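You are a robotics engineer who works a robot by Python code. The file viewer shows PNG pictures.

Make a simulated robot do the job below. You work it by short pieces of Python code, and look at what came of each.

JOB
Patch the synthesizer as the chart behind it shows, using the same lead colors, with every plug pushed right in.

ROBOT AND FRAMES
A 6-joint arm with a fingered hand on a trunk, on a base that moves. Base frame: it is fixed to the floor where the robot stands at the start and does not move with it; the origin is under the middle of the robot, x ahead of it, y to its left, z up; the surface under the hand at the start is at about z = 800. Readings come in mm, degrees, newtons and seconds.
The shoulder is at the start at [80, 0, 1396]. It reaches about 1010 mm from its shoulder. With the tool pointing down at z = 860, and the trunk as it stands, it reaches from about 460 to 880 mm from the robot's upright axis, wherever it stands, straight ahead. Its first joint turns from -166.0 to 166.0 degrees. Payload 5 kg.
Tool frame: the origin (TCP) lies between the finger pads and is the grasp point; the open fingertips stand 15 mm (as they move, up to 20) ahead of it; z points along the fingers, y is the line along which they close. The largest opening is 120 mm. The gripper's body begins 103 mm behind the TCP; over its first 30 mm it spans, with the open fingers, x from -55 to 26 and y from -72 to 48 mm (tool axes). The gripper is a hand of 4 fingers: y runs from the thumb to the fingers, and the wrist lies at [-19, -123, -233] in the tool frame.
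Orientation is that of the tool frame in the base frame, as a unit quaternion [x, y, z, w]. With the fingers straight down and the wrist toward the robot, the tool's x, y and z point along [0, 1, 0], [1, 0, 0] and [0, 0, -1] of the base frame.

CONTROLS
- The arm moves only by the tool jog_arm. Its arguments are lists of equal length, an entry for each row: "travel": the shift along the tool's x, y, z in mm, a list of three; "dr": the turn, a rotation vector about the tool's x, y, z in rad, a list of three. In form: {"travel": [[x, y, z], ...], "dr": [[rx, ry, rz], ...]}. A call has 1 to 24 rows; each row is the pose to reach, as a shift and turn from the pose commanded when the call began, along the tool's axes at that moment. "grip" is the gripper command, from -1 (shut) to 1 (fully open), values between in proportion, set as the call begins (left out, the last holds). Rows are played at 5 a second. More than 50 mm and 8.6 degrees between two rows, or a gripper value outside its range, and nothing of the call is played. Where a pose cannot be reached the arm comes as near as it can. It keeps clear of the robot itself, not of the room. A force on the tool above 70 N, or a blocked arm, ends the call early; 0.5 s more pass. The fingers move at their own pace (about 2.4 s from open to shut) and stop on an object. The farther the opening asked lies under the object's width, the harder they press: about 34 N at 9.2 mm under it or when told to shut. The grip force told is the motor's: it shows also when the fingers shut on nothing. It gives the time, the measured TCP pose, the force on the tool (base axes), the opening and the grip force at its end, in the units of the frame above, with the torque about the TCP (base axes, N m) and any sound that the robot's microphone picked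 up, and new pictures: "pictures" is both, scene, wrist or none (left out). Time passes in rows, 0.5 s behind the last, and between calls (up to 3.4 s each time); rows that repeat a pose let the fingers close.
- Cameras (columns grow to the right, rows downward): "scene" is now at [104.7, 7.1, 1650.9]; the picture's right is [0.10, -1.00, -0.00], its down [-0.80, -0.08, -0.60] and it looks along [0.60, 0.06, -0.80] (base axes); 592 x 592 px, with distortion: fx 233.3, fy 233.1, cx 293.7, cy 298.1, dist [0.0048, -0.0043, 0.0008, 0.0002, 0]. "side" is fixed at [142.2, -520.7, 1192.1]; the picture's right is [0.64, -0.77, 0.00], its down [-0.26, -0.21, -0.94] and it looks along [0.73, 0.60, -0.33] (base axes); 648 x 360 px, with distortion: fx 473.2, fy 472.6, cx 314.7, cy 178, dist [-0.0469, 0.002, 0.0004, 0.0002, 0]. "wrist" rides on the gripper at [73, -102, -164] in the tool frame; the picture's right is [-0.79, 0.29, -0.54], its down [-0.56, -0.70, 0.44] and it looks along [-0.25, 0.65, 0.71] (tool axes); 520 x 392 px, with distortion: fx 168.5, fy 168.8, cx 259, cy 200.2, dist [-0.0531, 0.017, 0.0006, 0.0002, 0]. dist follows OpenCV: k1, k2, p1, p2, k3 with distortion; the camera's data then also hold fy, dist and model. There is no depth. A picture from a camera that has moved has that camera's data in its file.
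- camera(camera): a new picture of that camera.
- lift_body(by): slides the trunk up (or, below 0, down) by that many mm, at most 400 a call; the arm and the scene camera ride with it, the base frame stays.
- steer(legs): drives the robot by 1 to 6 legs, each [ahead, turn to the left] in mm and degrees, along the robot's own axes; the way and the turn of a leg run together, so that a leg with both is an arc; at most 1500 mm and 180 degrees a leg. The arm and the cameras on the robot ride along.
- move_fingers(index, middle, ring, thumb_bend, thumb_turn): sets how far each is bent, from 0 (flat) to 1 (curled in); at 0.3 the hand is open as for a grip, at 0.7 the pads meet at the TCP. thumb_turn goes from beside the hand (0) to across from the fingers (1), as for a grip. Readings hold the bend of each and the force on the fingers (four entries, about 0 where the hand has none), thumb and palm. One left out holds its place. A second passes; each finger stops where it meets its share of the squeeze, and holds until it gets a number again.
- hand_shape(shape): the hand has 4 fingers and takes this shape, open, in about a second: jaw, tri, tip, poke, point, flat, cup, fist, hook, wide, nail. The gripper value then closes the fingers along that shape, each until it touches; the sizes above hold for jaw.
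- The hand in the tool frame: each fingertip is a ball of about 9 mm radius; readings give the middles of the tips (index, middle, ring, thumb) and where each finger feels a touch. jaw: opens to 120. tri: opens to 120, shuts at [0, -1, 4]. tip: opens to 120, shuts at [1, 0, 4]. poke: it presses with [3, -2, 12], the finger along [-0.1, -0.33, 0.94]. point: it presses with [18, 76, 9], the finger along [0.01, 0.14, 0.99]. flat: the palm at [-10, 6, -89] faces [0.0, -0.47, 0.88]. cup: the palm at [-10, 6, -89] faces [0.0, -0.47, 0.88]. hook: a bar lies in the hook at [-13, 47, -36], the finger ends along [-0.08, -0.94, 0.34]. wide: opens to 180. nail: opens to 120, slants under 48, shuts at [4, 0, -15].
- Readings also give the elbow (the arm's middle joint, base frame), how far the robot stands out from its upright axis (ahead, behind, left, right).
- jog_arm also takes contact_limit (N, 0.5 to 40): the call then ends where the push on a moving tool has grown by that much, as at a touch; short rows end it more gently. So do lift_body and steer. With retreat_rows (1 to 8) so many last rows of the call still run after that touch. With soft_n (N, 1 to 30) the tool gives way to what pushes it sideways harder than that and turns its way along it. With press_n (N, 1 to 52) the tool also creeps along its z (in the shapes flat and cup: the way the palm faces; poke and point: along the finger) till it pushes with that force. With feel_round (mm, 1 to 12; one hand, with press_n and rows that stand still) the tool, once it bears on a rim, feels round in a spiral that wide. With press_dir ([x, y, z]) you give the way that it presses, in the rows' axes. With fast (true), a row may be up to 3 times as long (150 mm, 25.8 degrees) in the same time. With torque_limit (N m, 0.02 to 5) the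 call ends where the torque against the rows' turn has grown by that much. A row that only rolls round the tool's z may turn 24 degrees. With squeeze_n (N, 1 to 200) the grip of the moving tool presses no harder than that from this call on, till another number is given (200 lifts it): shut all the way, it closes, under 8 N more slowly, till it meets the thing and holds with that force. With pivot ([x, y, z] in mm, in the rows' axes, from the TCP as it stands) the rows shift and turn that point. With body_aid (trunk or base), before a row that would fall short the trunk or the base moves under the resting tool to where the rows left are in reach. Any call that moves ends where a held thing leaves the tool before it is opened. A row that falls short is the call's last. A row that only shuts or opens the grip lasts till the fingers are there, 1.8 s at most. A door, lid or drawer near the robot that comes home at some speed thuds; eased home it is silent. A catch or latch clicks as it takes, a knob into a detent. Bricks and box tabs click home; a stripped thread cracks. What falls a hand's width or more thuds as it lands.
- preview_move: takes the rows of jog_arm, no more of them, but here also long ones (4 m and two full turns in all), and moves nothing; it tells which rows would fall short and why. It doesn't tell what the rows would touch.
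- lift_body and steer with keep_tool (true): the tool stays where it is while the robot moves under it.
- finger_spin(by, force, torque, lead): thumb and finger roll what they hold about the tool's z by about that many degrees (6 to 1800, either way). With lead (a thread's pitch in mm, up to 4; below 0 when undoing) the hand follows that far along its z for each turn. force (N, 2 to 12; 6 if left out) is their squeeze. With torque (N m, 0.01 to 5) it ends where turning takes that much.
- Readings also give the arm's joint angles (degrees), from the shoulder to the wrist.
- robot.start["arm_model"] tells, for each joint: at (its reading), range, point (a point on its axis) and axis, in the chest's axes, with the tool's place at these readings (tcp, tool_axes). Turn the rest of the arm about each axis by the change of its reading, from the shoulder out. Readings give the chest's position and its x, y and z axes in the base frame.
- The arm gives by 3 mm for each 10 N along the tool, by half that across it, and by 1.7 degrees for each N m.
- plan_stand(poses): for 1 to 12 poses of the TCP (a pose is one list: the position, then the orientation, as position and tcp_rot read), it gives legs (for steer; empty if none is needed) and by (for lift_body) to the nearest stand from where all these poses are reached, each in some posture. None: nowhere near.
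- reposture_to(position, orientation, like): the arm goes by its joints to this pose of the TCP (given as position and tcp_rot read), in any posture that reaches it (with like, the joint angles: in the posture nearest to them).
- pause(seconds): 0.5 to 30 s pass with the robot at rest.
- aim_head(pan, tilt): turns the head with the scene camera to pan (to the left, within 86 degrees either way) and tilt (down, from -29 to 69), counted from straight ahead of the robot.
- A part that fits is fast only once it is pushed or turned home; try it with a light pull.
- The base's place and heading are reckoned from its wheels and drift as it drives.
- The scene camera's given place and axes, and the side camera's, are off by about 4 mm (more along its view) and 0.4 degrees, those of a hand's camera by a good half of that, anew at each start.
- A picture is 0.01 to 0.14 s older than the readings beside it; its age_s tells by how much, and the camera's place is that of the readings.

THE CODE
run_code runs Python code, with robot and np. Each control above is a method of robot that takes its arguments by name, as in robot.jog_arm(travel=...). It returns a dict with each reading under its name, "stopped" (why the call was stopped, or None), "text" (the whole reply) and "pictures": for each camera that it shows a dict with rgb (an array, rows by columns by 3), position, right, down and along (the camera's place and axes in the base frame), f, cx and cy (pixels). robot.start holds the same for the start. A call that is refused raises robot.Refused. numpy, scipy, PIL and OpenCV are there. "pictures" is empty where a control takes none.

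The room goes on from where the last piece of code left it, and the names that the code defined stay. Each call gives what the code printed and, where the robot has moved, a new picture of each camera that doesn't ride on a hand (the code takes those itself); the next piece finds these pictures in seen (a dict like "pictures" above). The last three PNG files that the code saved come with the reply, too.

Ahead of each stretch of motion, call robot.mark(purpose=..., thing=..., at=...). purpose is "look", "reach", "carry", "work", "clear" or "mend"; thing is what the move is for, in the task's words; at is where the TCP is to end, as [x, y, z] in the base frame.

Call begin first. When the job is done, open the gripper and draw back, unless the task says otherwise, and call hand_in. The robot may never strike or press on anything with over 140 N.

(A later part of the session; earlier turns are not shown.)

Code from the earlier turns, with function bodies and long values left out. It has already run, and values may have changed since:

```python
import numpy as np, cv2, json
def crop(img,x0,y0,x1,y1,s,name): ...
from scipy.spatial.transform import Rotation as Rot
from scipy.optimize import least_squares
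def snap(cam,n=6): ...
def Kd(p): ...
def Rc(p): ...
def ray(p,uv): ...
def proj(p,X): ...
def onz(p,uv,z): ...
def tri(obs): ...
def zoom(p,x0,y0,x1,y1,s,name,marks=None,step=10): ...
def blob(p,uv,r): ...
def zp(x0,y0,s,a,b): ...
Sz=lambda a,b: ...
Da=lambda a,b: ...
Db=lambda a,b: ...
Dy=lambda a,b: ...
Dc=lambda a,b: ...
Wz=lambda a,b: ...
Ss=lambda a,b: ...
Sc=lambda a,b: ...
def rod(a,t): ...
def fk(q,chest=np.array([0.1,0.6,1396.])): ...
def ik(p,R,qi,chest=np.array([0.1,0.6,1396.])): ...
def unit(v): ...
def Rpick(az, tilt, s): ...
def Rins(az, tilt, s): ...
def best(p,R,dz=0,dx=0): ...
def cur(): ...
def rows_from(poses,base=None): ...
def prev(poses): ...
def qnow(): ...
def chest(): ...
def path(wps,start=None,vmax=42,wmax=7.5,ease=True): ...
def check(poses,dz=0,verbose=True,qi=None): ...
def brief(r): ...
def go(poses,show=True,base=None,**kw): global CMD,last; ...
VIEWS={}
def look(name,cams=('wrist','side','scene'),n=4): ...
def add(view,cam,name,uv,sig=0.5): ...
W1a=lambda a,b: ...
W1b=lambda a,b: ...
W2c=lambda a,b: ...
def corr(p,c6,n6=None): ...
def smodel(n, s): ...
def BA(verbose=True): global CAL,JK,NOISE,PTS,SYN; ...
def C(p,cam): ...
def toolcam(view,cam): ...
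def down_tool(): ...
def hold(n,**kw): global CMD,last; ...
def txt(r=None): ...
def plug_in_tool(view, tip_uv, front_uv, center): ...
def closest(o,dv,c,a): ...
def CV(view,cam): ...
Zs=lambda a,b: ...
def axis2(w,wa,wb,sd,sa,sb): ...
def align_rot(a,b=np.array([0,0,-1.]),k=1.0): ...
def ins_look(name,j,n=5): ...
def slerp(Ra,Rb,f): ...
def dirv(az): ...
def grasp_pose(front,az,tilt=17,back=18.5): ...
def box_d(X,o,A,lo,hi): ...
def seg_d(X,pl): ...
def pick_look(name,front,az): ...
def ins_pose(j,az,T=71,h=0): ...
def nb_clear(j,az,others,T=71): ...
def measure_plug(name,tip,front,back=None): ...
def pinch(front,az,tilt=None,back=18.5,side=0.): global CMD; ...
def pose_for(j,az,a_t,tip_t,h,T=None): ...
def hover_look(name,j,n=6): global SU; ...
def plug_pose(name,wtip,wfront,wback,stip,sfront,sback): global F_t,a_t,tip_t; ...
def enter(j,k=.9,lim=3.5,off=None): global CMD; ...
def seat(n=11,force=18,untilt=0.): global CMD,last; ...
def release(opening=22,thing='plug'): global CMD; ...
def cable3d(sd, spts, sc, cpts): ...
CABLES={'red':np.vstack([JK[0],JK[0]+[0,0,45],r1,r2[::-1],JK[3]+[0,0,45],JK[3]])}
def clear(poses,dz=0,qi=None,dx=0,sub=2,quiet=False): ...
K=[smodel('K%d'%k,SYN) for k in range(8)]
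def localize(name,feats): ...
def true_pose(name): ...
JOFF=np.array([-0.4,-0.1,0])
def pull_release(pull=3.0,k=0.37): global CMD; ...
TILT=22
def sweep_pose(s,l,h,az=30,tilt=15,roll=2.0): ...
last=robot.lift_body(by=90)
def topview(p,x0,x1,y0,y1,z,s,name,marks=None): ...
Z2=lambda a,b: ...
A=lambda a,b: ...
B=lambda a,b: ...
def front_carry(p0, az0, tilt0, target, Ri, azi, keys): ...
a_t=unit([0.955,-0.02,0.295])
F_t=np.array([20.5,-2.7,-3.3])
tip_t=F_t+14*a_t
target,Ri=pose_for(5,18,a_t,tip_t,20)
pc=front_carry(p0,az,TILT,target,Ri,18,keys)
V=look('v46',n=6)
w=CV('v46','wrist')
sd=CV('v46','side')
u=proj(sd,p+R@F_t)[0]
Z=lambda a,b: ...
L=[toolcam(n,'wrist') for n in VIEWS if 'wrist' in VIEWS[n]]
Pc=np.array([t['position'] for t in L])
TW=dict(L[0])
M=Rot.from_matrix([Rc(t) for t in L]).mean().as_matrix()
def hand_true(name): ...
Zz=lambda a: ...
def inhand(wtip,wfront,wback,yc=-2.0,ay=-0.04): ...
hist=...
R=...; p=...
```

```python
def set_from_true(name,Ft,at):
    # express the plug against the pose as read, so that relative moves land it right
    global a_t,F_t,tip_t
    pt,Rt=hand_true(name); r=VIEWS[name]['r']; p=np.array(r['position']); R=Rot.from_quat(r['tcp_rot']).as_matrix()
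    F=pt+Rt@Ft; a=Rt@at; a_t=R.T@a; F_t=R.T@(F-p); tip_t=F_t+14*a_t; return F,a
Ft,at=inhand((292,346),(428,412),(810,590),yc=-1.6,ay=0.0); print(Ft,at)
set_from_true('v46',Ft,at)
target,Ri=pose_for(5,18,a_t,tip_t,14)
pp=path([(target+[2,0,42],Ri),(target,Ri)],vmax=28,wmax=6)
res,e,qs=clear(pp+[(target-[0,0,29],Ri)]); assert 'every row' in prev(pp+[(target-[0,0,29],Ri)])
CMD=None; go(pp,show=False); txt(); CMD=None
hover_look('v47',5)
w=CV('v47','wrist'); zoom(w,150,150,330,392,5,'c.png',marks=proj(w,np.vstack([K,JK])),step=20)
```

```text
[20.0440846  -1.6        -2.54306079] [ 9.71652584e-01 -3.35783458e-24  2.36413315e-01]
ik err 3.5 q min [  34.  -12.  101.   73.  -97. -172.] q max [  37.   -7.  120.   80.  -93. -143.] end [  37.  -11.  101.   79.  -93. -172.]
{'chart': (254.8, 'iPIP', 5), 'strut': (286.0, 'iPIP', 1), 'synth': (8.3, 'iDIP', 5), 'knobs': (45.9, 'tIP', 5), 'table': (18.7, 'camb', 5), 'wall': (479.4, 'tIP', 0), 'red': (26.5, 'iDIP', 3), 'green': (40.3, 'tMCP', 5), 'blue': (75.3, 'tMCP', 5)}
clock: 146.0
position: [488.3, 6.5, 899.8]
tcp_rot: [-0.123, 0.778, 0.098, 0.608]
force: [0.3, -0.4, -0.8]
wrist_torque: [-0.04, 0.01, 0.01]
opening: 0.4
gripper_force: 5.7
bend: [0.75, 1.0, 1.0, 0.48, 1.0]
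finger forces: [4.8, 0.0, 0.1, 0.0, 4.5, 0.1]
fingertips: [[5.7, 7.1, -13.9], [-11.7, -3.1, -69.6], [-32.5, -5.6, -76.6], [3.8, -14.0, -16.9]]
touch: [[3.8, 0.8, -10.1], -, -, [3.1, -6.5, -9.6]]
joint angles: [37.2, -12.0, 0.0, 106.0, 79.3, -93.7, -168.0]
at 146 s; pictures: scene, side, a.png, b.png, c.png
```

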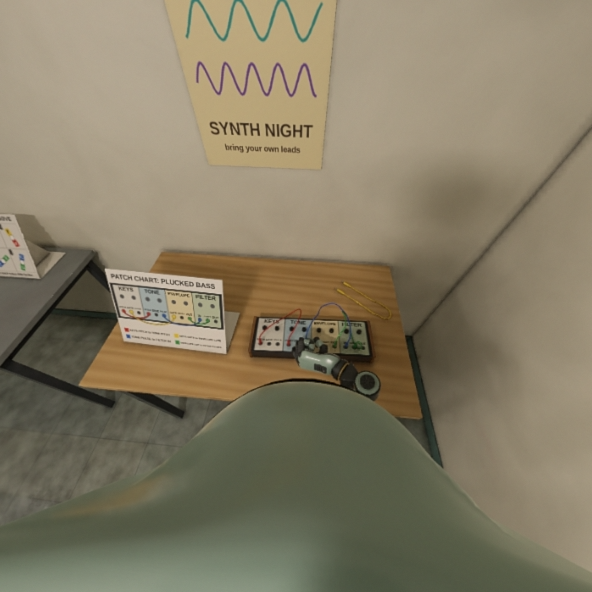

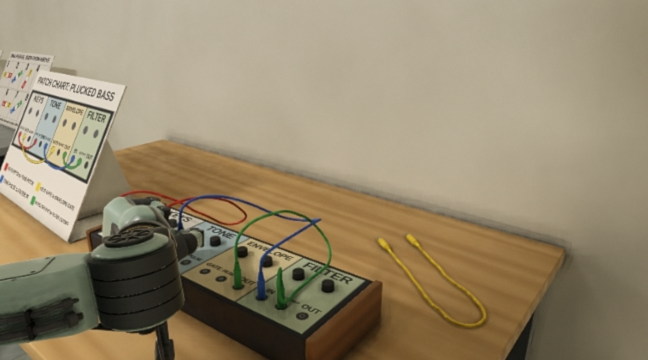

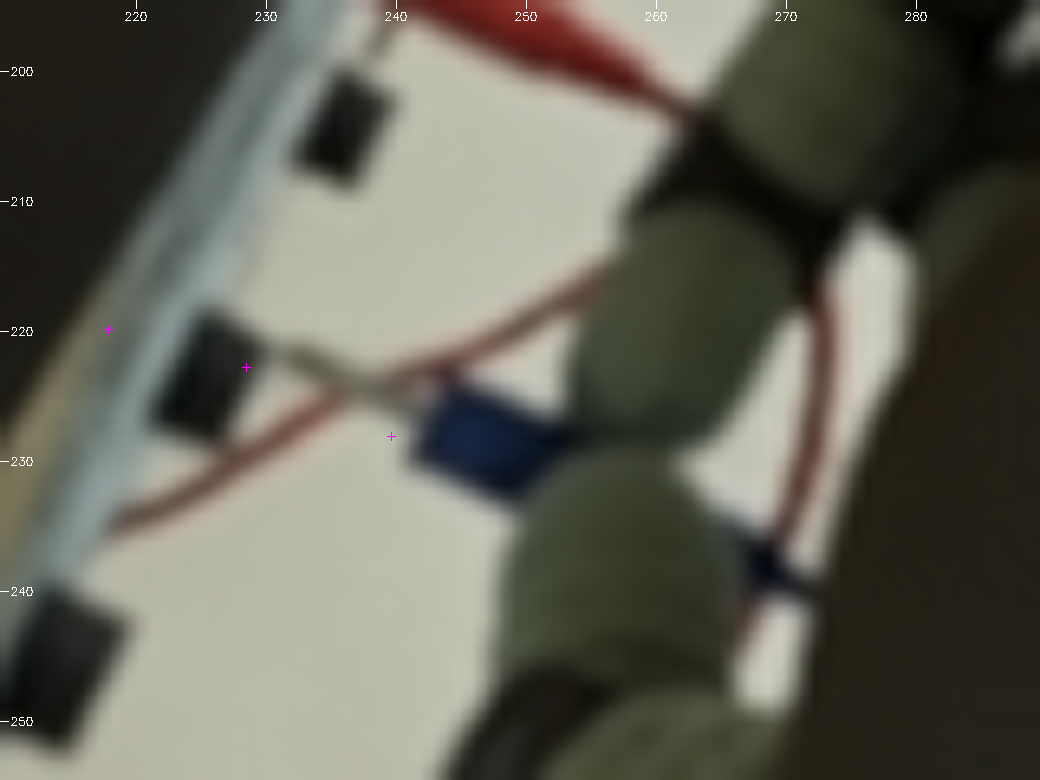

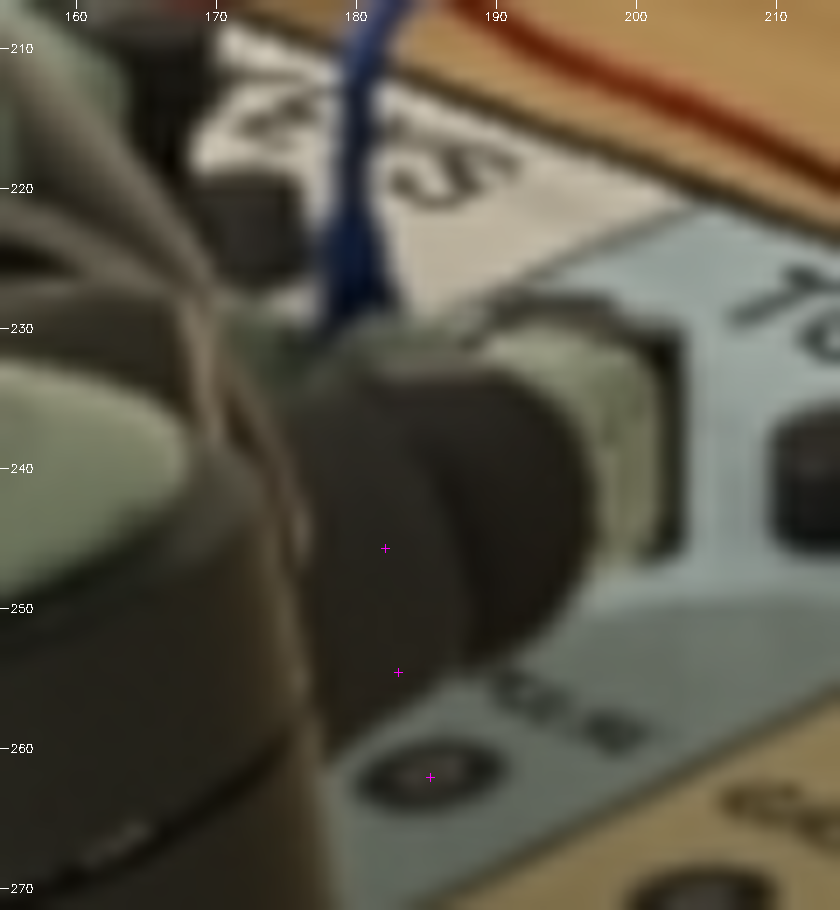

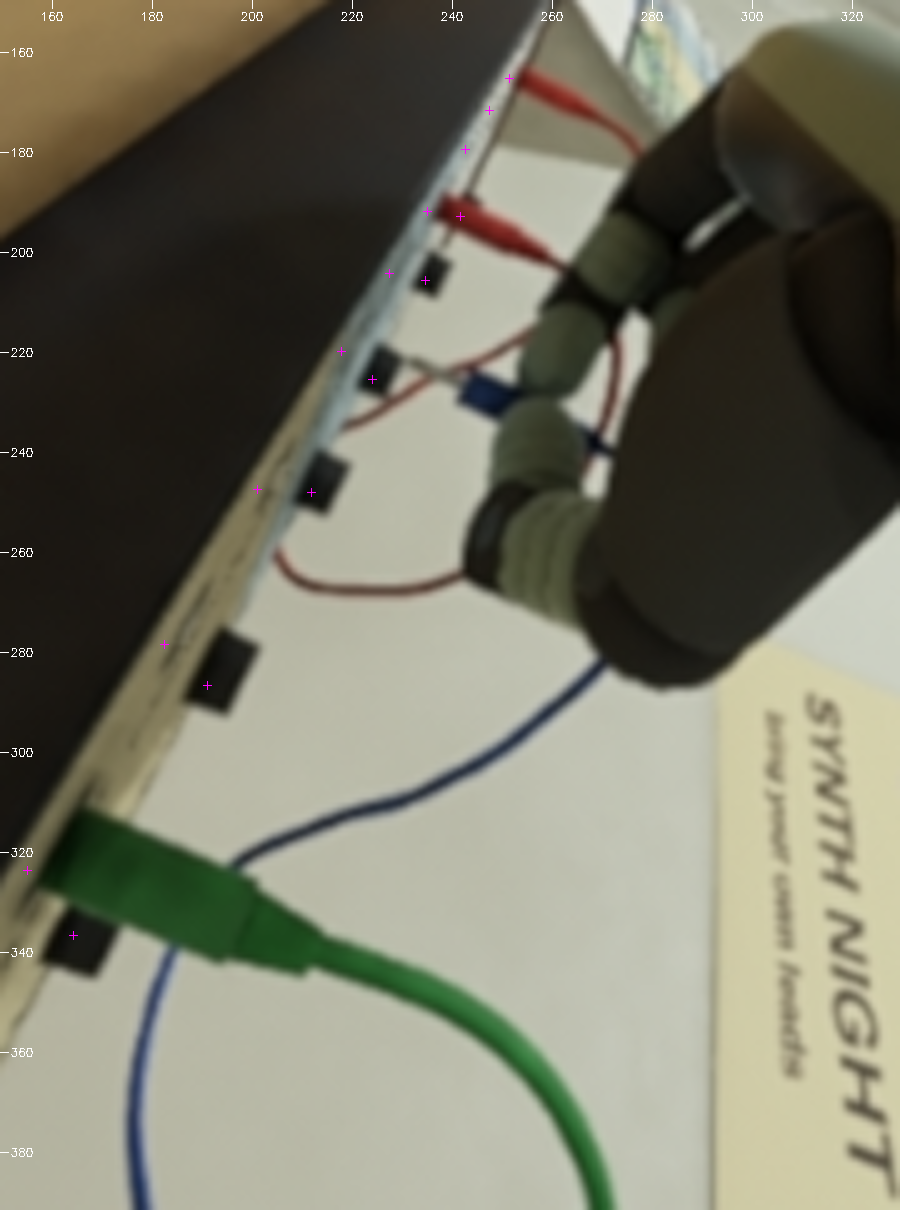

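```python
Z=lambda a,b:zp(150,150,5,a,b)
localize('v47',[('K1',Z(430,274)),('K2',Z(380,369)),('K3',Z(321,482)),('K4',Z(222,671)),('J3',Z(440,207)),('J0',Z(521,77)),('J8',Z(59,845))])
Ft,at=inhand((288,350),(425,416),(810,590),yc=-1.6,ay=0.0)
F,a=set_from_true('v47',Ft,at); print(F.round(1),a.round(3),'tip rel jack',(F+14*a-JK[5]).round(1))
sd=CV('v47','side'); S=lambda a,b:zp(SU[0],SU[1],14,a,b)
print('side: relief predicted',proj(sd,[F-28*a,F-40*a]).round(1),'seen',S(360,320).round(1),S(353,205).round(1))
p,R=cur()
for k in (0,):
    t=JK[5]+JOFF-R@tip_t
    for dzz in (0,-14,-22): print(dzz,prev([(t+[0,0,dzz],R)]).split('\n')[0], ik(t+[0,0,dzz],R,qnow(),chest()))
print(last['text'])
```

```text
hand offset [ 0.37 -3.03 -2.3  -0.08 -0.26 -0.18] res px [ 0.7  0.1  0.3  0.6  0.2  0.2  0.   0.  -0.4 -0.3 -0.7 -0.5 -0.2 -0.1]
[4.825e+02 8.000e-01 8.800e+02] [ 0.015  0.005 -1.   ] tip rel jack [-0.4  2.2 12.4]
side: relief predicted [[180.  227.3]
 [179.  219.4]] seen [180.2 229.4] [179.8 221.2]
0 every row is in reach (array([  37.54358817,  -11.43428345,  102.97103839,   79.07576874,
        -93.72811979, -170.49981869]), np.float64(4.836809309580535e-11))
-14 every row is in reach (array([  37.43266632,  -11.21057745,  100.78667865,   78.69173516,
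        -93.27030595, -172.        ]), np.float64(1.908838078030702))
-22 every row is in reach (array([  37.24185756,  -11.05190443,   99.90776486,   78.21294239,
        -92.96962667, -172.        ]), np.float64(5.0528967653516))
clock: 146.0
position: [488.3, 6.5, 899.8]
tcp_rot: [-0.123, 0.778, 0.098, 0.608]
force: [0.3, -0.4, -0.8]
wrist_torque: [-0.04, 0.01, 0.01]
opening: 0.4
gripper_force: 5.7
shape: nail
bend: [0.75, 1.0, 1.0, 0.48, 1.0]
finger forces: [4.8, 0.0, 0.1, 0.0, 4.5, 0.1]
fingertips: [[5.7, 7.1, -13.9], [-11.7, -3.1, -69.6], [-32.5, -5.6, -76.6], [3.8, -14.0, -16.9]]
touch: [[3.8, 0.8, -10.1], -, -, [3.1, -6.5, -9.6]]
joint angles: [37.2, -12.0, 0.0, 106.0, 79.3, -93.7, -168.0]
elbow: [44.7, 28.8, 990.2]
joints allow a turn about the tool's z of: [60.0, -10.0]
trunk travel left (down, up): [-675.0, 165.0]
robot x, y, heading: [2.1, 0.3, 0.1]
stands out: [497.0, 296.0, 338.0, 338.0]
chest position: [-0.0, -0.2, 1397.5]
chest axes: [[1.0, 0.0, 0.0], [0.0, 1.0, 0.0], [0.0, 0.0, 1.0]]
head pan, tilt: [5.6, 53.1]
at 146 s; pictures: scene, side
```

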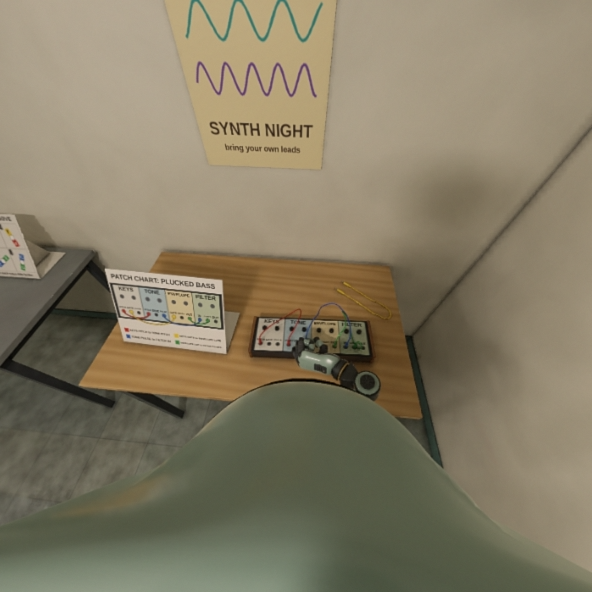

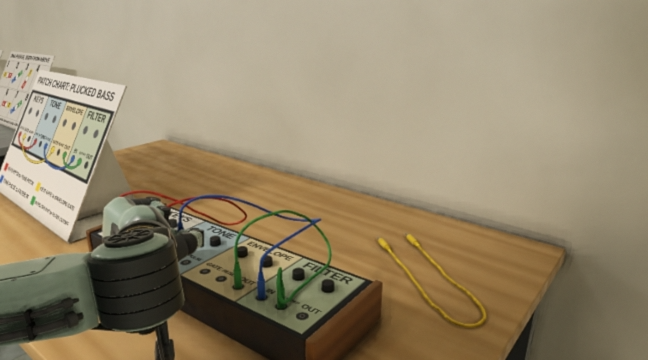

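```python
p,R=cur()
R1=R@Rot.from_rotvec([0,np.radians(1.0),0]).as_matrix(); print(R[2,2],R1[2,2])
if R1[2,2]>R[2,2]: R1=R@Rot.from_rotvec([0,-np.radians(1.0),0]).as_matrix()
a_t=R1.T@np.array([0,0,-1.])
robot.mark(purpose='work',thing='second blue plug into TONE PULSE',at=(cur()[0]-[0,0,26]).round().tolist())
enter(5,k=1,off=np.array([0,0,0.])); ins_look('v48',5)
```

```text
-0.24122194980198686 -0.2581221702403639
camera height 23.47638070983146 tilt 75.04133250426776
clock: 148.8
position: [490.1, 4.9, 882.1]
tcp_rot: [-0.124, 0.783, 0.095, 0.603]
force: [-0.7, 0.0, -2.0]
wrist_torque: [0.01, -0.01, 0.0]
opening: 1.0
gripper_force: 10.7
shape: nail
bend: [0.75, 1.0, 1.0, 0.48, 1.0]
finger forces: [8.9, 0.0, 0.1, 0.0, 8.6, 0.0]
fingertips: [[5.0, 6.9, -14.5], [-11.7, -3.1, -69.6], [-33.0, -5.4, -77.3], [3.2, -13.6, -16.9]]
touch: [[2.1, 1.3, -9.2], -, -, [1.0, -8.2, -9.3]]
joint angles: [37.2, -11.4, 0.0, 103.1, 78.2, -93.4, -169.8]
elbow: [43.6, 26.6, 989.5]
joints allow a turn about the tool's z of: [70.0, 0.0]
trunk travel left (down, up): [-675.0, 165.0]
robot x, y, heading: [2.1, 0.3, 0.1]
stands out: [498.0, 296.0, 338.0, 338.0]
chest position: [-0.0, -0.2, 1397.5]
chest axes: [[1.0, 0.0, 0.0], [0.0, 1.0, 0.0], [0.0, 0.0, 1.0]]
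head pan, tilt: [5.6, 53.1]
stopped in row 10: the force on the tool changed by as much as was asked; the commanded pose now lies on the row's line, as far along as the tool got
tip rel jack [ 0.9  0.3 -5.1] [-0.7, 0.0, -2.0]
front above panel (if not slipped) [0.9 0.4 8.9]
at 149 s; pictures: scene, side, a.png
```

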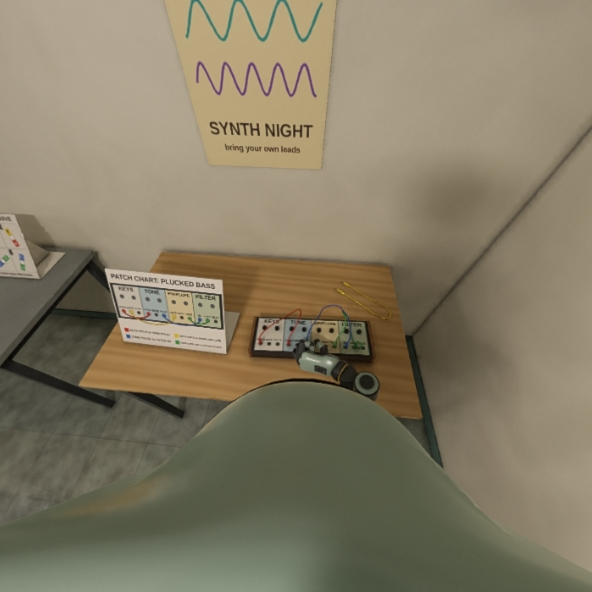

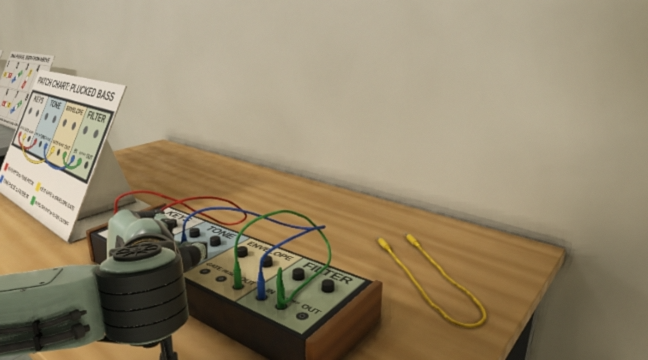

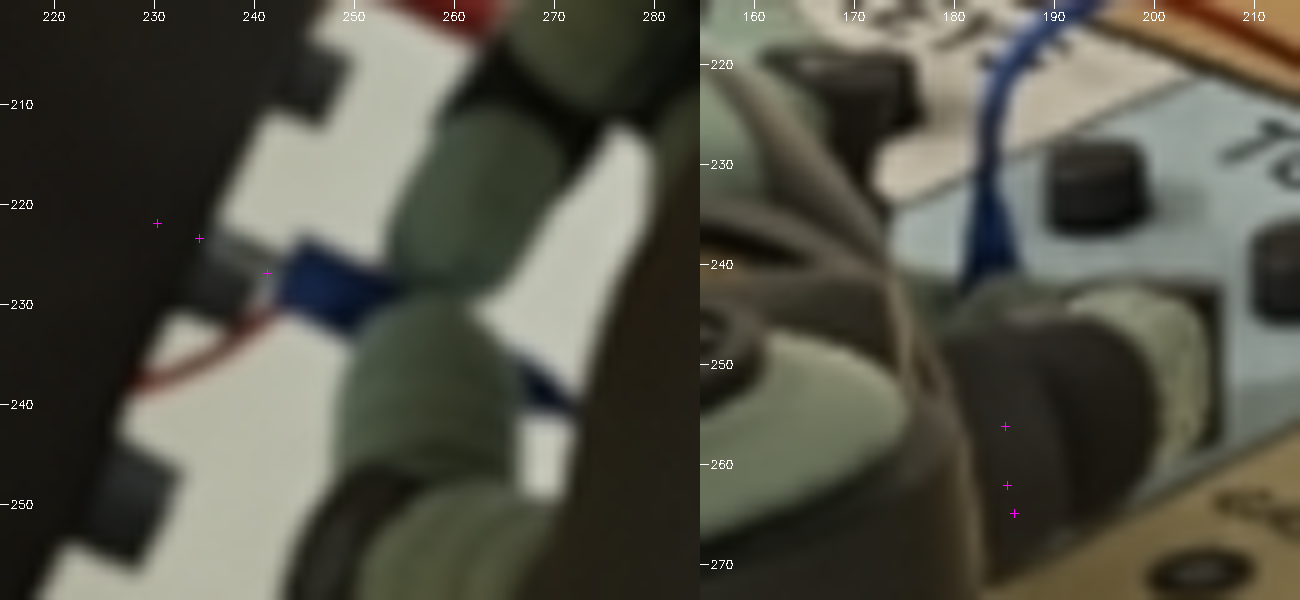

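```python
seat(11,18,2)
ins_look('v49',5)
if 'snap' in last['text']:
    pull_release(k=0.43)
    release(20,'blue plug in TONE PULSE')
    V=look('v50',cams=('side','scene'),n=8)
    zoom(V['side'],100,180,380,330,4,'b.png',step=20); zoom(V['scene'],280,270,400,365,9,'c.png')
```

```text
clock: 151.3
position: [489.0, 3.7, 868.0]
tcp_rot: [-0.125, 0.79, 0.094, 0.593]
force: [0.7, 2.4, 16.3]
mean force: [-0.51, 1.96, 12.2]
wrist_torque: [-0.02, 0.17, -0.05]
opening: 0.1
gripper_force: 24.9
bend: [0.75, 1.0, 1.0, 0.48, 1.0]
finger forces: [25.5, 0.0, 0.0, 0.0, 21.4, 0.1]
fingertips: [[5.4, 7.8, -12.8], [-10.9, -2.9, -70.0], [-33.0, -5.4, -77.3], [0.6, -12.1, -17.5]]
touch: [[2.5, 1.8, -8.0], -, -, [-2.2, -5.3, -9.0]]
joint angles: [36.9, -11.0, 0.0, 101.2, 76.9, -93.0, -170.4]
heard: snap
front above panel (if not slipped) [-0.7 -1.  -5. ]
pull [488.9, 3.4, 869.7] [0.6, -0.1, -2.1] []
open 21.1 [-0.3, -0.2, -0.2] [0.0, 0.0, 0.0, 0.1, 0.0, 0.1]
at 154 s; pictures: scene, side, a.png, b.png, c.png
```

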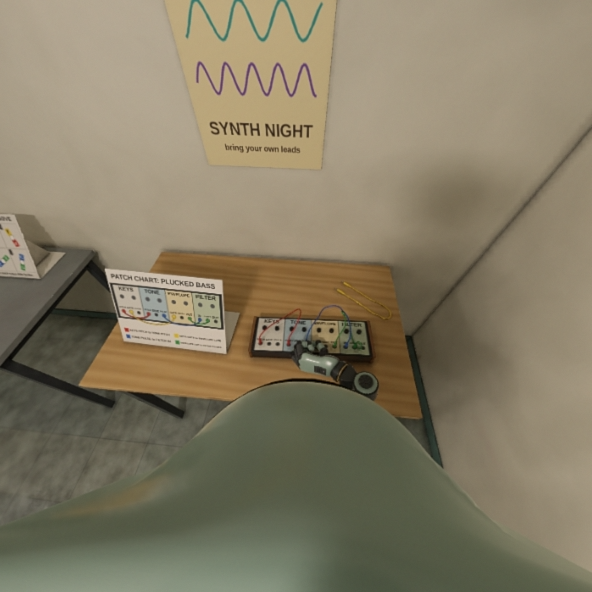

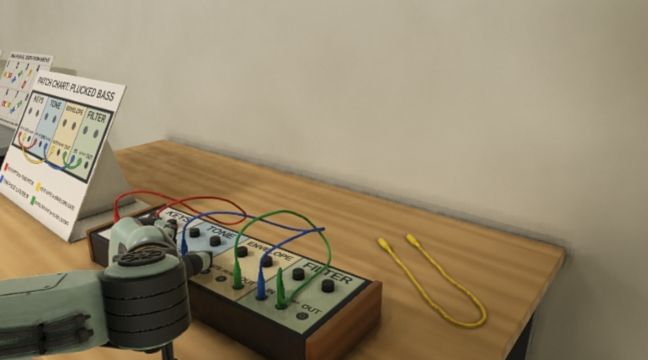

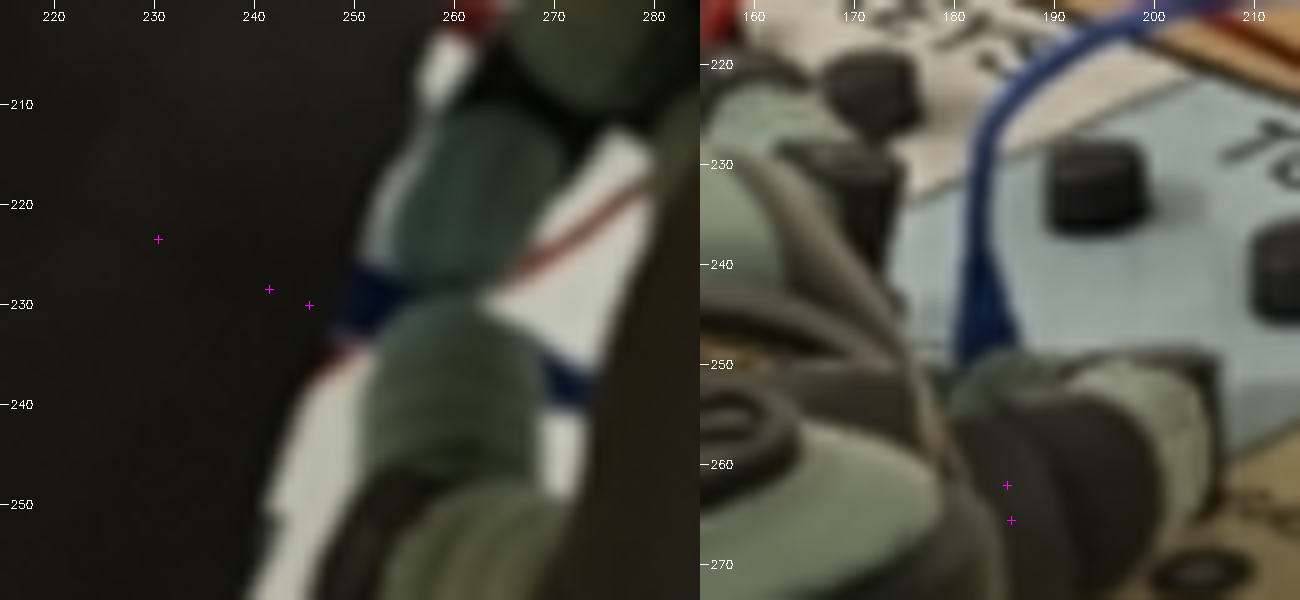

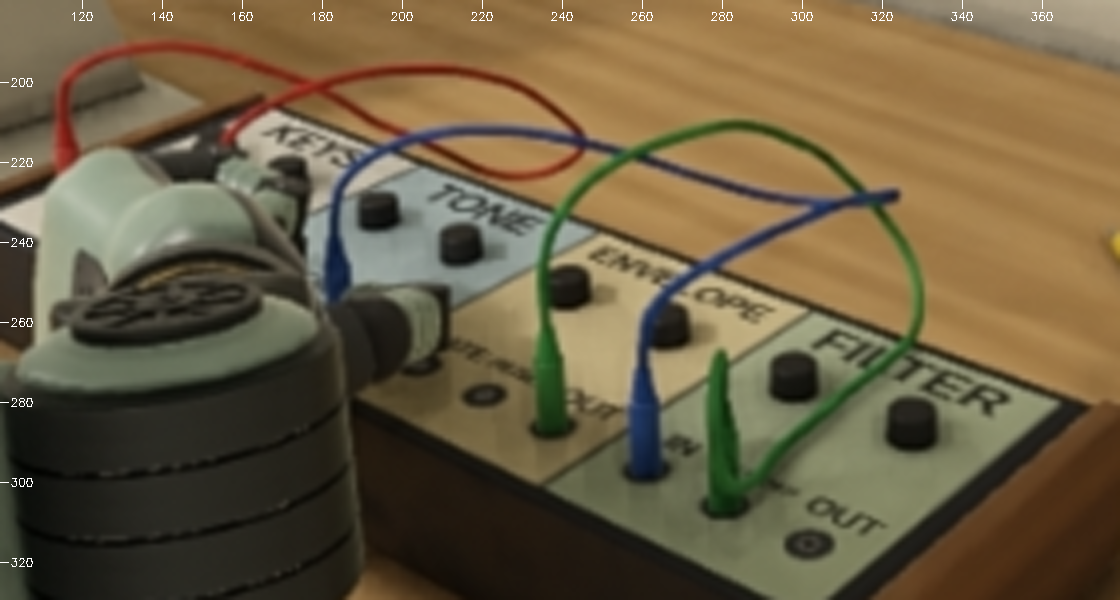

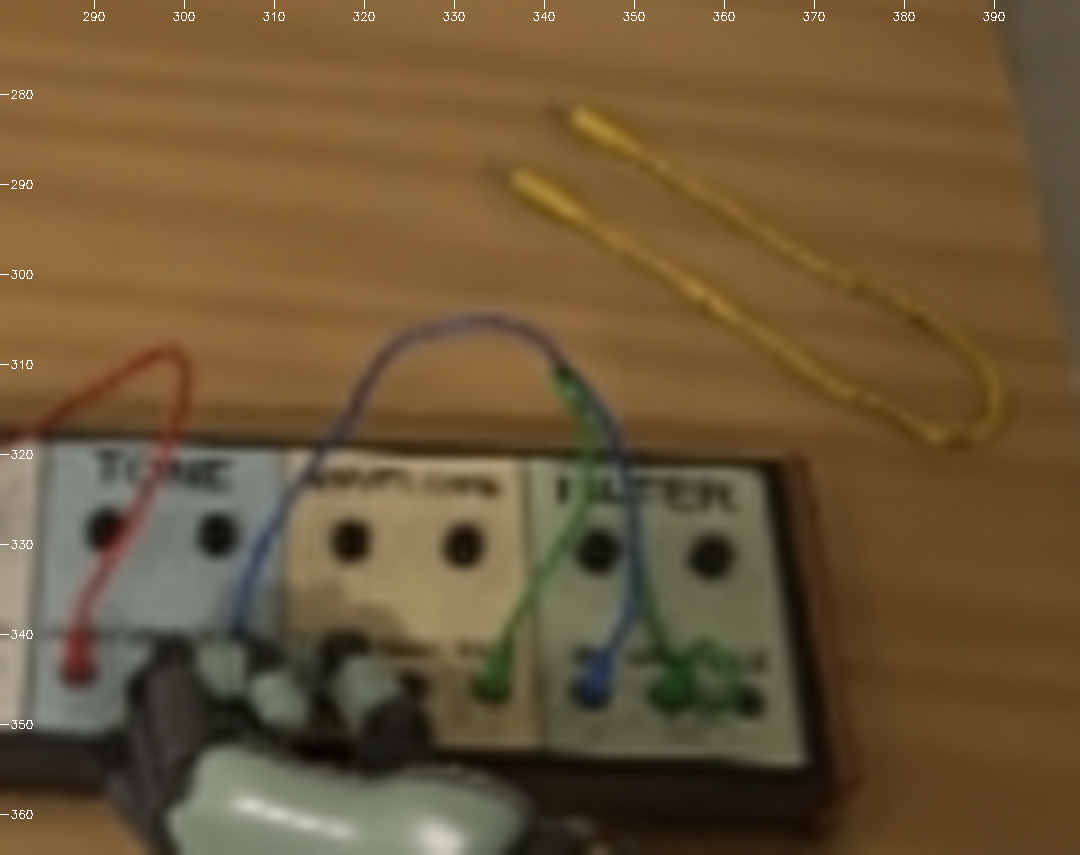

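```python
sd=CV('v50','side'); sc=CV('v50','scene')
A=lambda a,b:zp(100,180,4,a,b); B=lambda a,b:zp(280,270,9,a,b)
b2=cable3d(sd,[A(*x) for x in [(340,190),(380,152),(450,131),(560,138),(660,162),(740,190),(820,205)]],sc,[B(*x) for x in [(235,650),(245,580),(280,510),(330,440),(370,375),(410,335),(470,320),(520,328)]])
b3=cable3d(sd,[A(*x) for x in [(895,195),(830,208),(760,237),(700,268),(655,310)]],sc,[B(*x) for x in [(520,328),(570,375),(610,430),(630,500),(635,600),(605,670)]])
print(b2.round(0),b3.round(0))
F_nom=np.array([2.8,-1.6,-7.1])
azs=list(range(0,33,4)); print(azs)
for j,oth in [(7,[6,9]),(2,[1,4])]:
    print(j,[[int(nb_clear(j-1,a,[o-1],T=74)) for o in oth] for a in azs])
for j,a in [(6,12),(1,20)]:
    p,R=ins_pose(j,a,T=75)
    for dx,dz in [(0,0),(0,-40),(0,150),(-60,0),(-90,0),(-90,-40),(-120,-40)]:
        ch=np.array([dx,0,1396.+dz]); q,e=ik(p,R,np.array([30,-10,100,77,-90,-165.]),ch); q2,e2=ik(p,R,np.array([30,-10,100,-103,90,15.]),ch)
        print(j+1,dx,dz,q.round(0),round(e,1),'| flipped',q2.round(0),round(e2,1))
```

```text
[[488.  -2. 907.]
 [504.  -5. 917.]
 [527. -15. 920.]
 [564. -31. 909.]
 [601. -44. 890.]
 [633. -55. 870.]
 [660. -73. 858.]] [[ 652. -118.  879.]
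 [ 578. -149.  912.]
 [ 538. -154.  918.]
 [ 512. -153.  918.]
 [ 494. -151.  910.]]
[0, 4, 8, 12, 16, 20, 24, 28, 32]
7 [[3, 11], [5, 9], [8, 7], [10, 6], [13, 4], [15, 1], [16, -1], [18, -5], [20, -7]]
2 [[-1, 19], [1, 17], [3, 16], [5, 14], [7, 12], [8, 8], [9, 5], [11, 3], [12, 0]]
7 0 0 [  43.  -11.  101.   78.  -93. -171.] 0.0 | flipped [  43.  -11.  101. -102.   93.    9.] 0.0
7 0 -40 [  43.  -11.  108.   78.  -94. -164.] 0.0 | flipped [  43.  -11.  108. -102.   94.   15.] 0.0
7 0 150 [  38.   -7.   83.   70.  -82. -172.] 54.8 | flipped [  43.   -3.   67. -102.   87.  -17.] 0.0
7 -60 0 [  36.   -4.   95.   78.  -86. -169.] 0.0 | flipped [  36.   -4.   95. -102.   86.   11.] 0.0
7 -90 0 [  33.   -1.   91.   78.  -83. -169.] 0.0 | flipped [  33.   -1.   91. -102.   83.   11.] 0.0
7 -90 -40 [  33.   -1.   98.   77.  -85. -162.] 0.0 | flipped [  33.   -1.   98. -103.   85.   18.] 0.0
7 -120 -40 [  31.    3.   94.   77.  -82. -162.] 0.0 | flipped [  31.    3.   94. -103.   82.   18.] 0.0
2 0 0 [  12.  -19.  108.   78.  -70. -168.] 0.0 | flipped [  12.  -19.  108. -102.   70.   12.] 0.0
2 0 -40 [  12.  -19.  115.   76.  -72. -161.] 0.0 | flipped [  12.  -19.  115. -104.   72.   19.] 0.0
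2 0 150 [   8.  -14.   87.   75.  -62. -172.] 42.3 | flipped [ 12. -11.  75. -92.  67. -15.] 0.0
2 -60 0 [  10.  -11.  101.   77.  -68. -166.] 0.0 | flipped [  10.  -11.  101. -103.   68.   14.] 0.0
2 -90 0 [   9.   -7.   97.   77.  -68. -165.] 0.0 | flipped [   9.   -7.   97. -103.   68.   15.] 0.0
2 -90 -40 [   9.   -7.  104.   74.  -69. -158.] 0.0 | flipped [   9.   -7.  104. -106.   69.   22.] 0.0
2 -120 -40 [   8.   -3.  100.   74.  -69. -158.] 0.0 | flipped [   8.   -3.  100. -106.   69.   22.] 0.0
at 154 s; pictures: none, as the robot has not moved
```

```python
V=look('y0',n=5)
sc=CV('y0','scene'); sd=CV('y0','side')
zoom(sc,200,130,480,400,4,'a.png',step=20)
zoom(sd,0,0,648,360,2,'b.png',step=20)
zoom(CV('y0','wrist'),0,0,520,392,2,'c.png',step=20)
for k,v in CABLES.items(): print(k,np.array(v).round())
print(b2.round(),b3.round())
```

```text
red [[474. 167. 854.]
 [474. 167. 899.]
 [481. 159. 912.]
 [493. 148. 919.]
 [514. 130. 919.]
 [536. 116. 907.]
 [555. 106. 894.]
 [578.  97. 872.]
 [604.  84. 852.]
 [627.  71. 838.]
 [635.  37. 860.]
 [620.  29. 879.]
 [590.  27. 906.]
 [551.  30. 923.]
 [513.  43. 926.]
 [494.  50. 922.]
 [482.  57. 911.]
 [480.  63. 899.]
 [480.  63. 854.]]
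green [[ 489. -106.  854.]
 [ 489. -106.  899.]
 [ 488. -108.  912.]
 [ 493. -114.  932.]
 [ 505. -122.  945.]
 [ 524. -131.  950.]
 [ 555. -134.  946.]
 [ 594. -132.  924.]
 [ 620. -133.  900.]
 [ 633. -139.  876.]
 [ 622. -154.  864.]
 [ 603. -163.  856.]
 [ 565. -168.  855.]
 [ 527. -174.  857.]
 [ 502. -183.  859.]
 [ 488. -209.  879.]
 [ 490. -204.  909.]
 [ 493. -179.  909.]
 [ 493. -179.  854.]]
blue [[ 491. -147.  854.]
 [ 491. -147.  899.]
 [ 493. -150.  907.]
 [ 506. -155.  916.]
 [ 543. -161.  908.]
 [ 590. -170.  887.]
 [ 634. -182.  856.]
 [ 658. -190.  830.]
 [ 675. -180.  805.]]
[[488.  -2. 907.]
 [504.  -5. 917.]
 [527. -15. 920.]
 [564. -31. 909.]
 [601. -44. 890.]
 [633. -55. 870.]
 [660. -73. 858.]] [[ 652. -118.  879.]
 [ 578. -149.  912.]
 [ 538. -154.  918.]
 [ 512. -153.  918.]
 [ 494. -151.  910.]]
at 154 s; pictures: a.png, b.png, c.png
```

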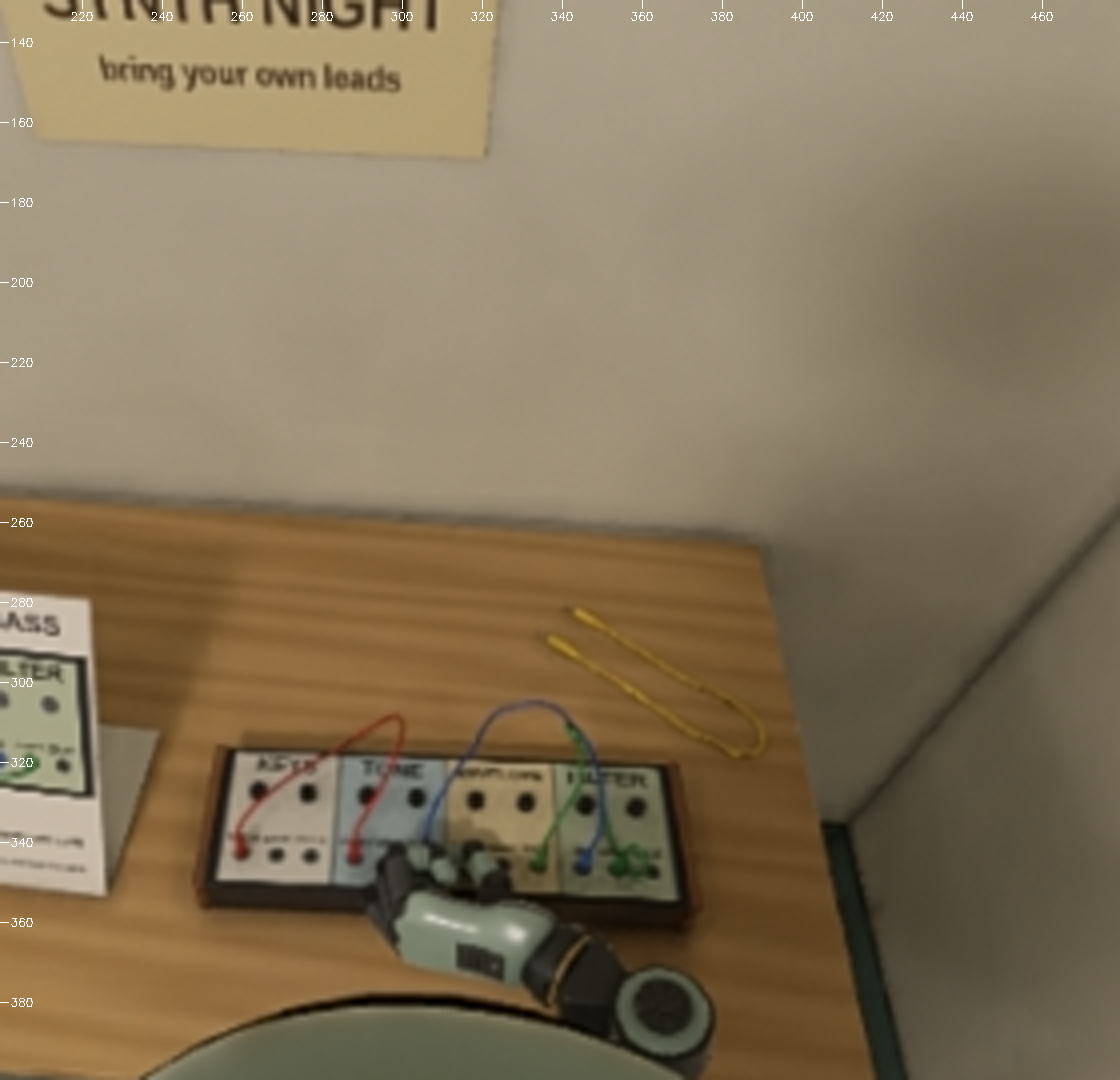

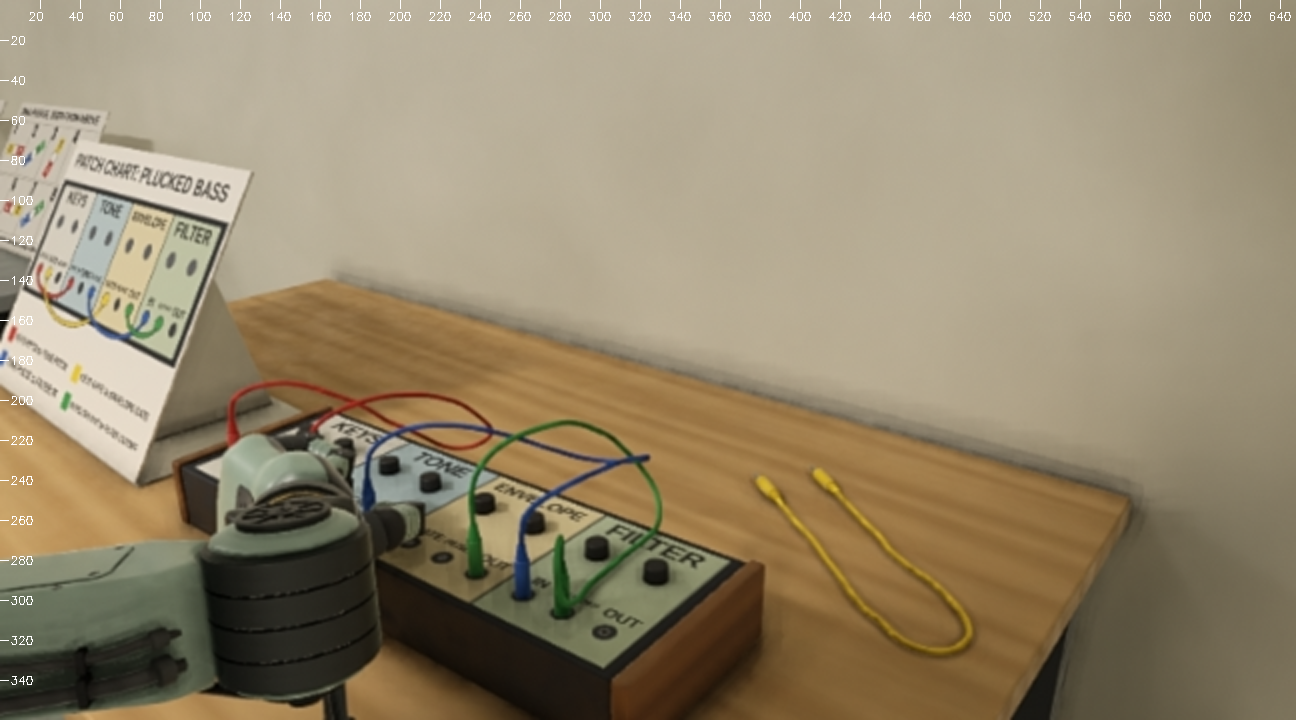

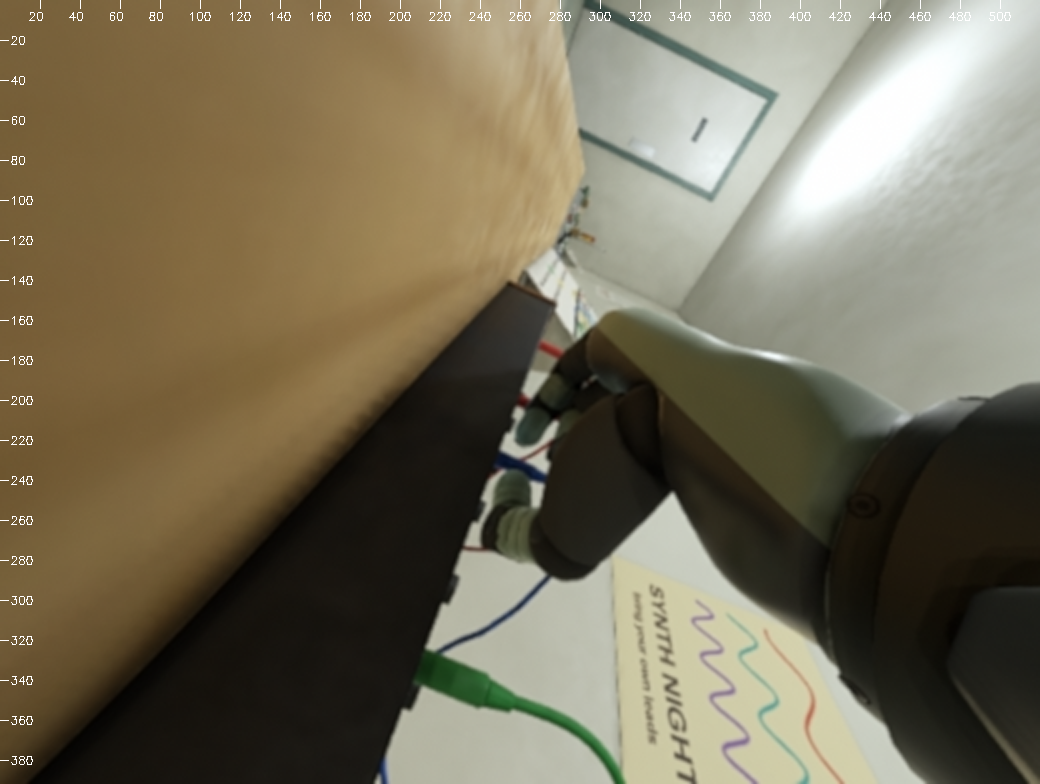

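```python
CABLES['blue']=np.vstack([JK[5],JK[5]+[0,0,45],b2,b3,JK[9]+[0,0,45],JK[9]])
zoom(sd,365,222,435,262,14,'a.png',marks=proj(sd,[[802.5,-127,804.7],[846.8,-159,804.7]]))
zoom(sc,325,272,365,302,22,'b.png',marks=proj(sc,[[802.5,-127,804.7],[846.8,-159,804.7]]))
y1=np.array([802.5,-127,804.7]); y2=np.array([846.8,-159,804.7])
g,Rg=grasp_pose(y1,57,TILT); print(g.round())
p,R=cur(); zf=R[:,2]; azf=np.degrees(np.arctan2(zf[1],zf[0])); tf=np.degrees(np.arccos(-zf[2])); print(azf,tf)
a0,t0=azf+180,-tf
def RR(fy,fp): return Rpick(a0+(57-a0)*fy,t0+(TILT-t0)*fp,1)
w=[(p+[-8,-2,14],R),(p+[-8,-2,60],R),((500,0,985),RR(0,.08)),((555,-10,1005),RR(.12,.25)),((635,-35,1005),RR(.4,.5)),((720,-80,965),RR(.72,.76)),(g+[-4,4,105],RR(.96,.98)),(g+[0,0,63],Rg)]
pa=path(w,vmax=45,wmax=8.2); print(len(pa))
res,e,qs=clear(pa)
print(prev(pa[:24]))
for dz in (-40,-60,-80):
    print(dz); clear([(g+[0,0,23],Rg),(g,Rg)],dz=dz,qi=qs[-1])
    a_=unit([0.955,-0.02,0.295]); F_=np.array([20.5,-2.7,-3.3]); 
    t_,R_=pose_for(6,9,a_,F_+14*a_,0); clear([(t_+[0,0,20],R_),(t_-[0,0,14],R_)],dz=dz)
```

```text
[ 795. -142.  793.]
18.021309581672302 73.38118493861371
25
ik err 0.0 q min [  11.  -12.   67.    8.  -99. -167.] q max [ 38.  31. 127.  78. -55.  22.] end [ 16.  30.  67.   8. -55.  22.]
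{'chart': (250.5, 'iPIP', 7), 'strut': (286.7, 'iPIP', 5), 'synth': (25.4, 'itip', 0), 'knobs': (59.2, 'tIP', 0), 'table': (44.8, 'camb', 0), 'wall': (150.4, 'iPIP', 23), 'red': (33.8, 'iDIP', 1), 'green': (42.6, 'tmid', 0), 'blue': (8.3, 'ttip', 0)}
every row is in reach
fingertips at the last pose, as now bent (base frame): [[810.0, -149.0, 892.0], [775.0, -163.0, 925.0], [760.0, -181.0, 927.0], [775.0, -131.0, 894.0]]
-40
ik err 0.0 q min [ 16.  30.  63.   8. -55.  21.] q max [ 16.  30.  67.   8. -52.  22.] end [ 16.  30.  63.   8. -52.  21.]
{'chart': (350.4, 'fa0', 1), 'strut': (371.2, 'fa0', 1), 'synth': (76.4, 'flange', 1), 'knobs': (86.5, 'fa3', 1), 'table': (-0.4, 'itip', 1), 'wall': (150.7, 'iPIP', 1), 'red': (122.2, 'fa2', 1), 'green': (-4.5, 'fa3', 1), 'blue': (30.3, 'fa3', 1)}
ik err 0.0 q min [  42.  -12.  110.   77.  -92. -161.] q max [  42.  -12.  115.   77.  -91. -155.] end [  42.  -12.  110.   77.  -91. -161.]
{'chart': (288.9, 'iPIP', 1), 'strut': (319.9, 'iPIP', 1), 'synth': (9.3, 'itip', 1), 'knobs': (51.2, 'tIP', 1), 'table': (27.9, 'camb', 1), 'wall': (496.4, 'tIP', 0), 'red': (54.6, 'rPIP', 1), 'green': (8.5, 'tIP', 1), 'blue': (7.8, 'iDIP', 1)}
-60
ik err 0.0 q min [ 16.  30.  67.   8. -59.  22.] q max [ 16.  30.  70.   8. -55.  23.] end [ 16.  30.  67.   8. -55.  22.]
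{'chart': (347.6, 'fa0', 1), 'strut': (370.5, 'fa0', 1), 'synth': (73.9, 'fa1', 1), 'knobs': (79.7, 'fa3', 1), 'table': (-0.4, 'itip', 1), 'wall': (150.7, 'iPIP', 1), 'red': (118.2, 'fa1', 1), 'green': (-11.4, 'fa3', 1), 'blue': (23.6, 'fa3', 1)}
ik err 0.0 q min [  42.  -12.  113.   77.  -93. -158.] q max [  42.  -11.  118.   77.  -92. -152.] end [  42.  -12.  113.   77.  -92. -158.]
{'chart': (288.9, 'iPIP', 1), 'strut': (319.9, 'iPIP', 1), 'synth': (9.3, 'itip', 1), 'knobs': (51.2, 'tIP', 1), 'table': (27.9, 'camb', 1), 'wall': (496.4, 'tIP', 0), 'red': (54.6, 'rPIP', 1), 'green': (8.5, 'tIP', 1), 'blue': (7.8, 'iDIP', 1)}
-80
ik err 0.0 q min [ 16.  30.  70.   7. -62.  23.] q max [ 16.  30.  73.   8. -58.  23.] end [ 16.  30.  70.   8. -58.  23.]
{'chart': (345.1, 'fa0', 1), 'strut': (370.2, 'fa0', 0), 'synth': (60.9, 'fa1', 1), 'knobs': (73.1, 'fa3', 1), 'table': (-0.4, 'itip', 1), 'wall': (150.7, 'iPIP', 1), 'red': (114.3, 'fa1', 1), 'green': (-17.9, 'fa3', 1), 'blue': (17.3, 'fa3', 1)}
ik err 0.0 q min [  42.  -12.  116.   77.  -94. -154.] q max [  42.  -11.  121.   78.  -92. -149.] end [  42.  -12.  116.   77.  -92. -154.]
{'chart': (288.9, 'iPIP', 1), 'strut': (319.9, 'iPIP', 1), 'synth': (9.3, 'itip', 1), 'knobs': (51.2, 'tIP', 1), 'table': (27.9, 'camb', 1), 'wall': (496.4, 'tIP', 0), 'red': (54.6, 'rPIP', 1), 'green': (8.5, 'tIP', 1), 'blue': (7.8, 'iDIP', 1)}
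at 154 s; pictures: scene, side, a.png, b.png
```

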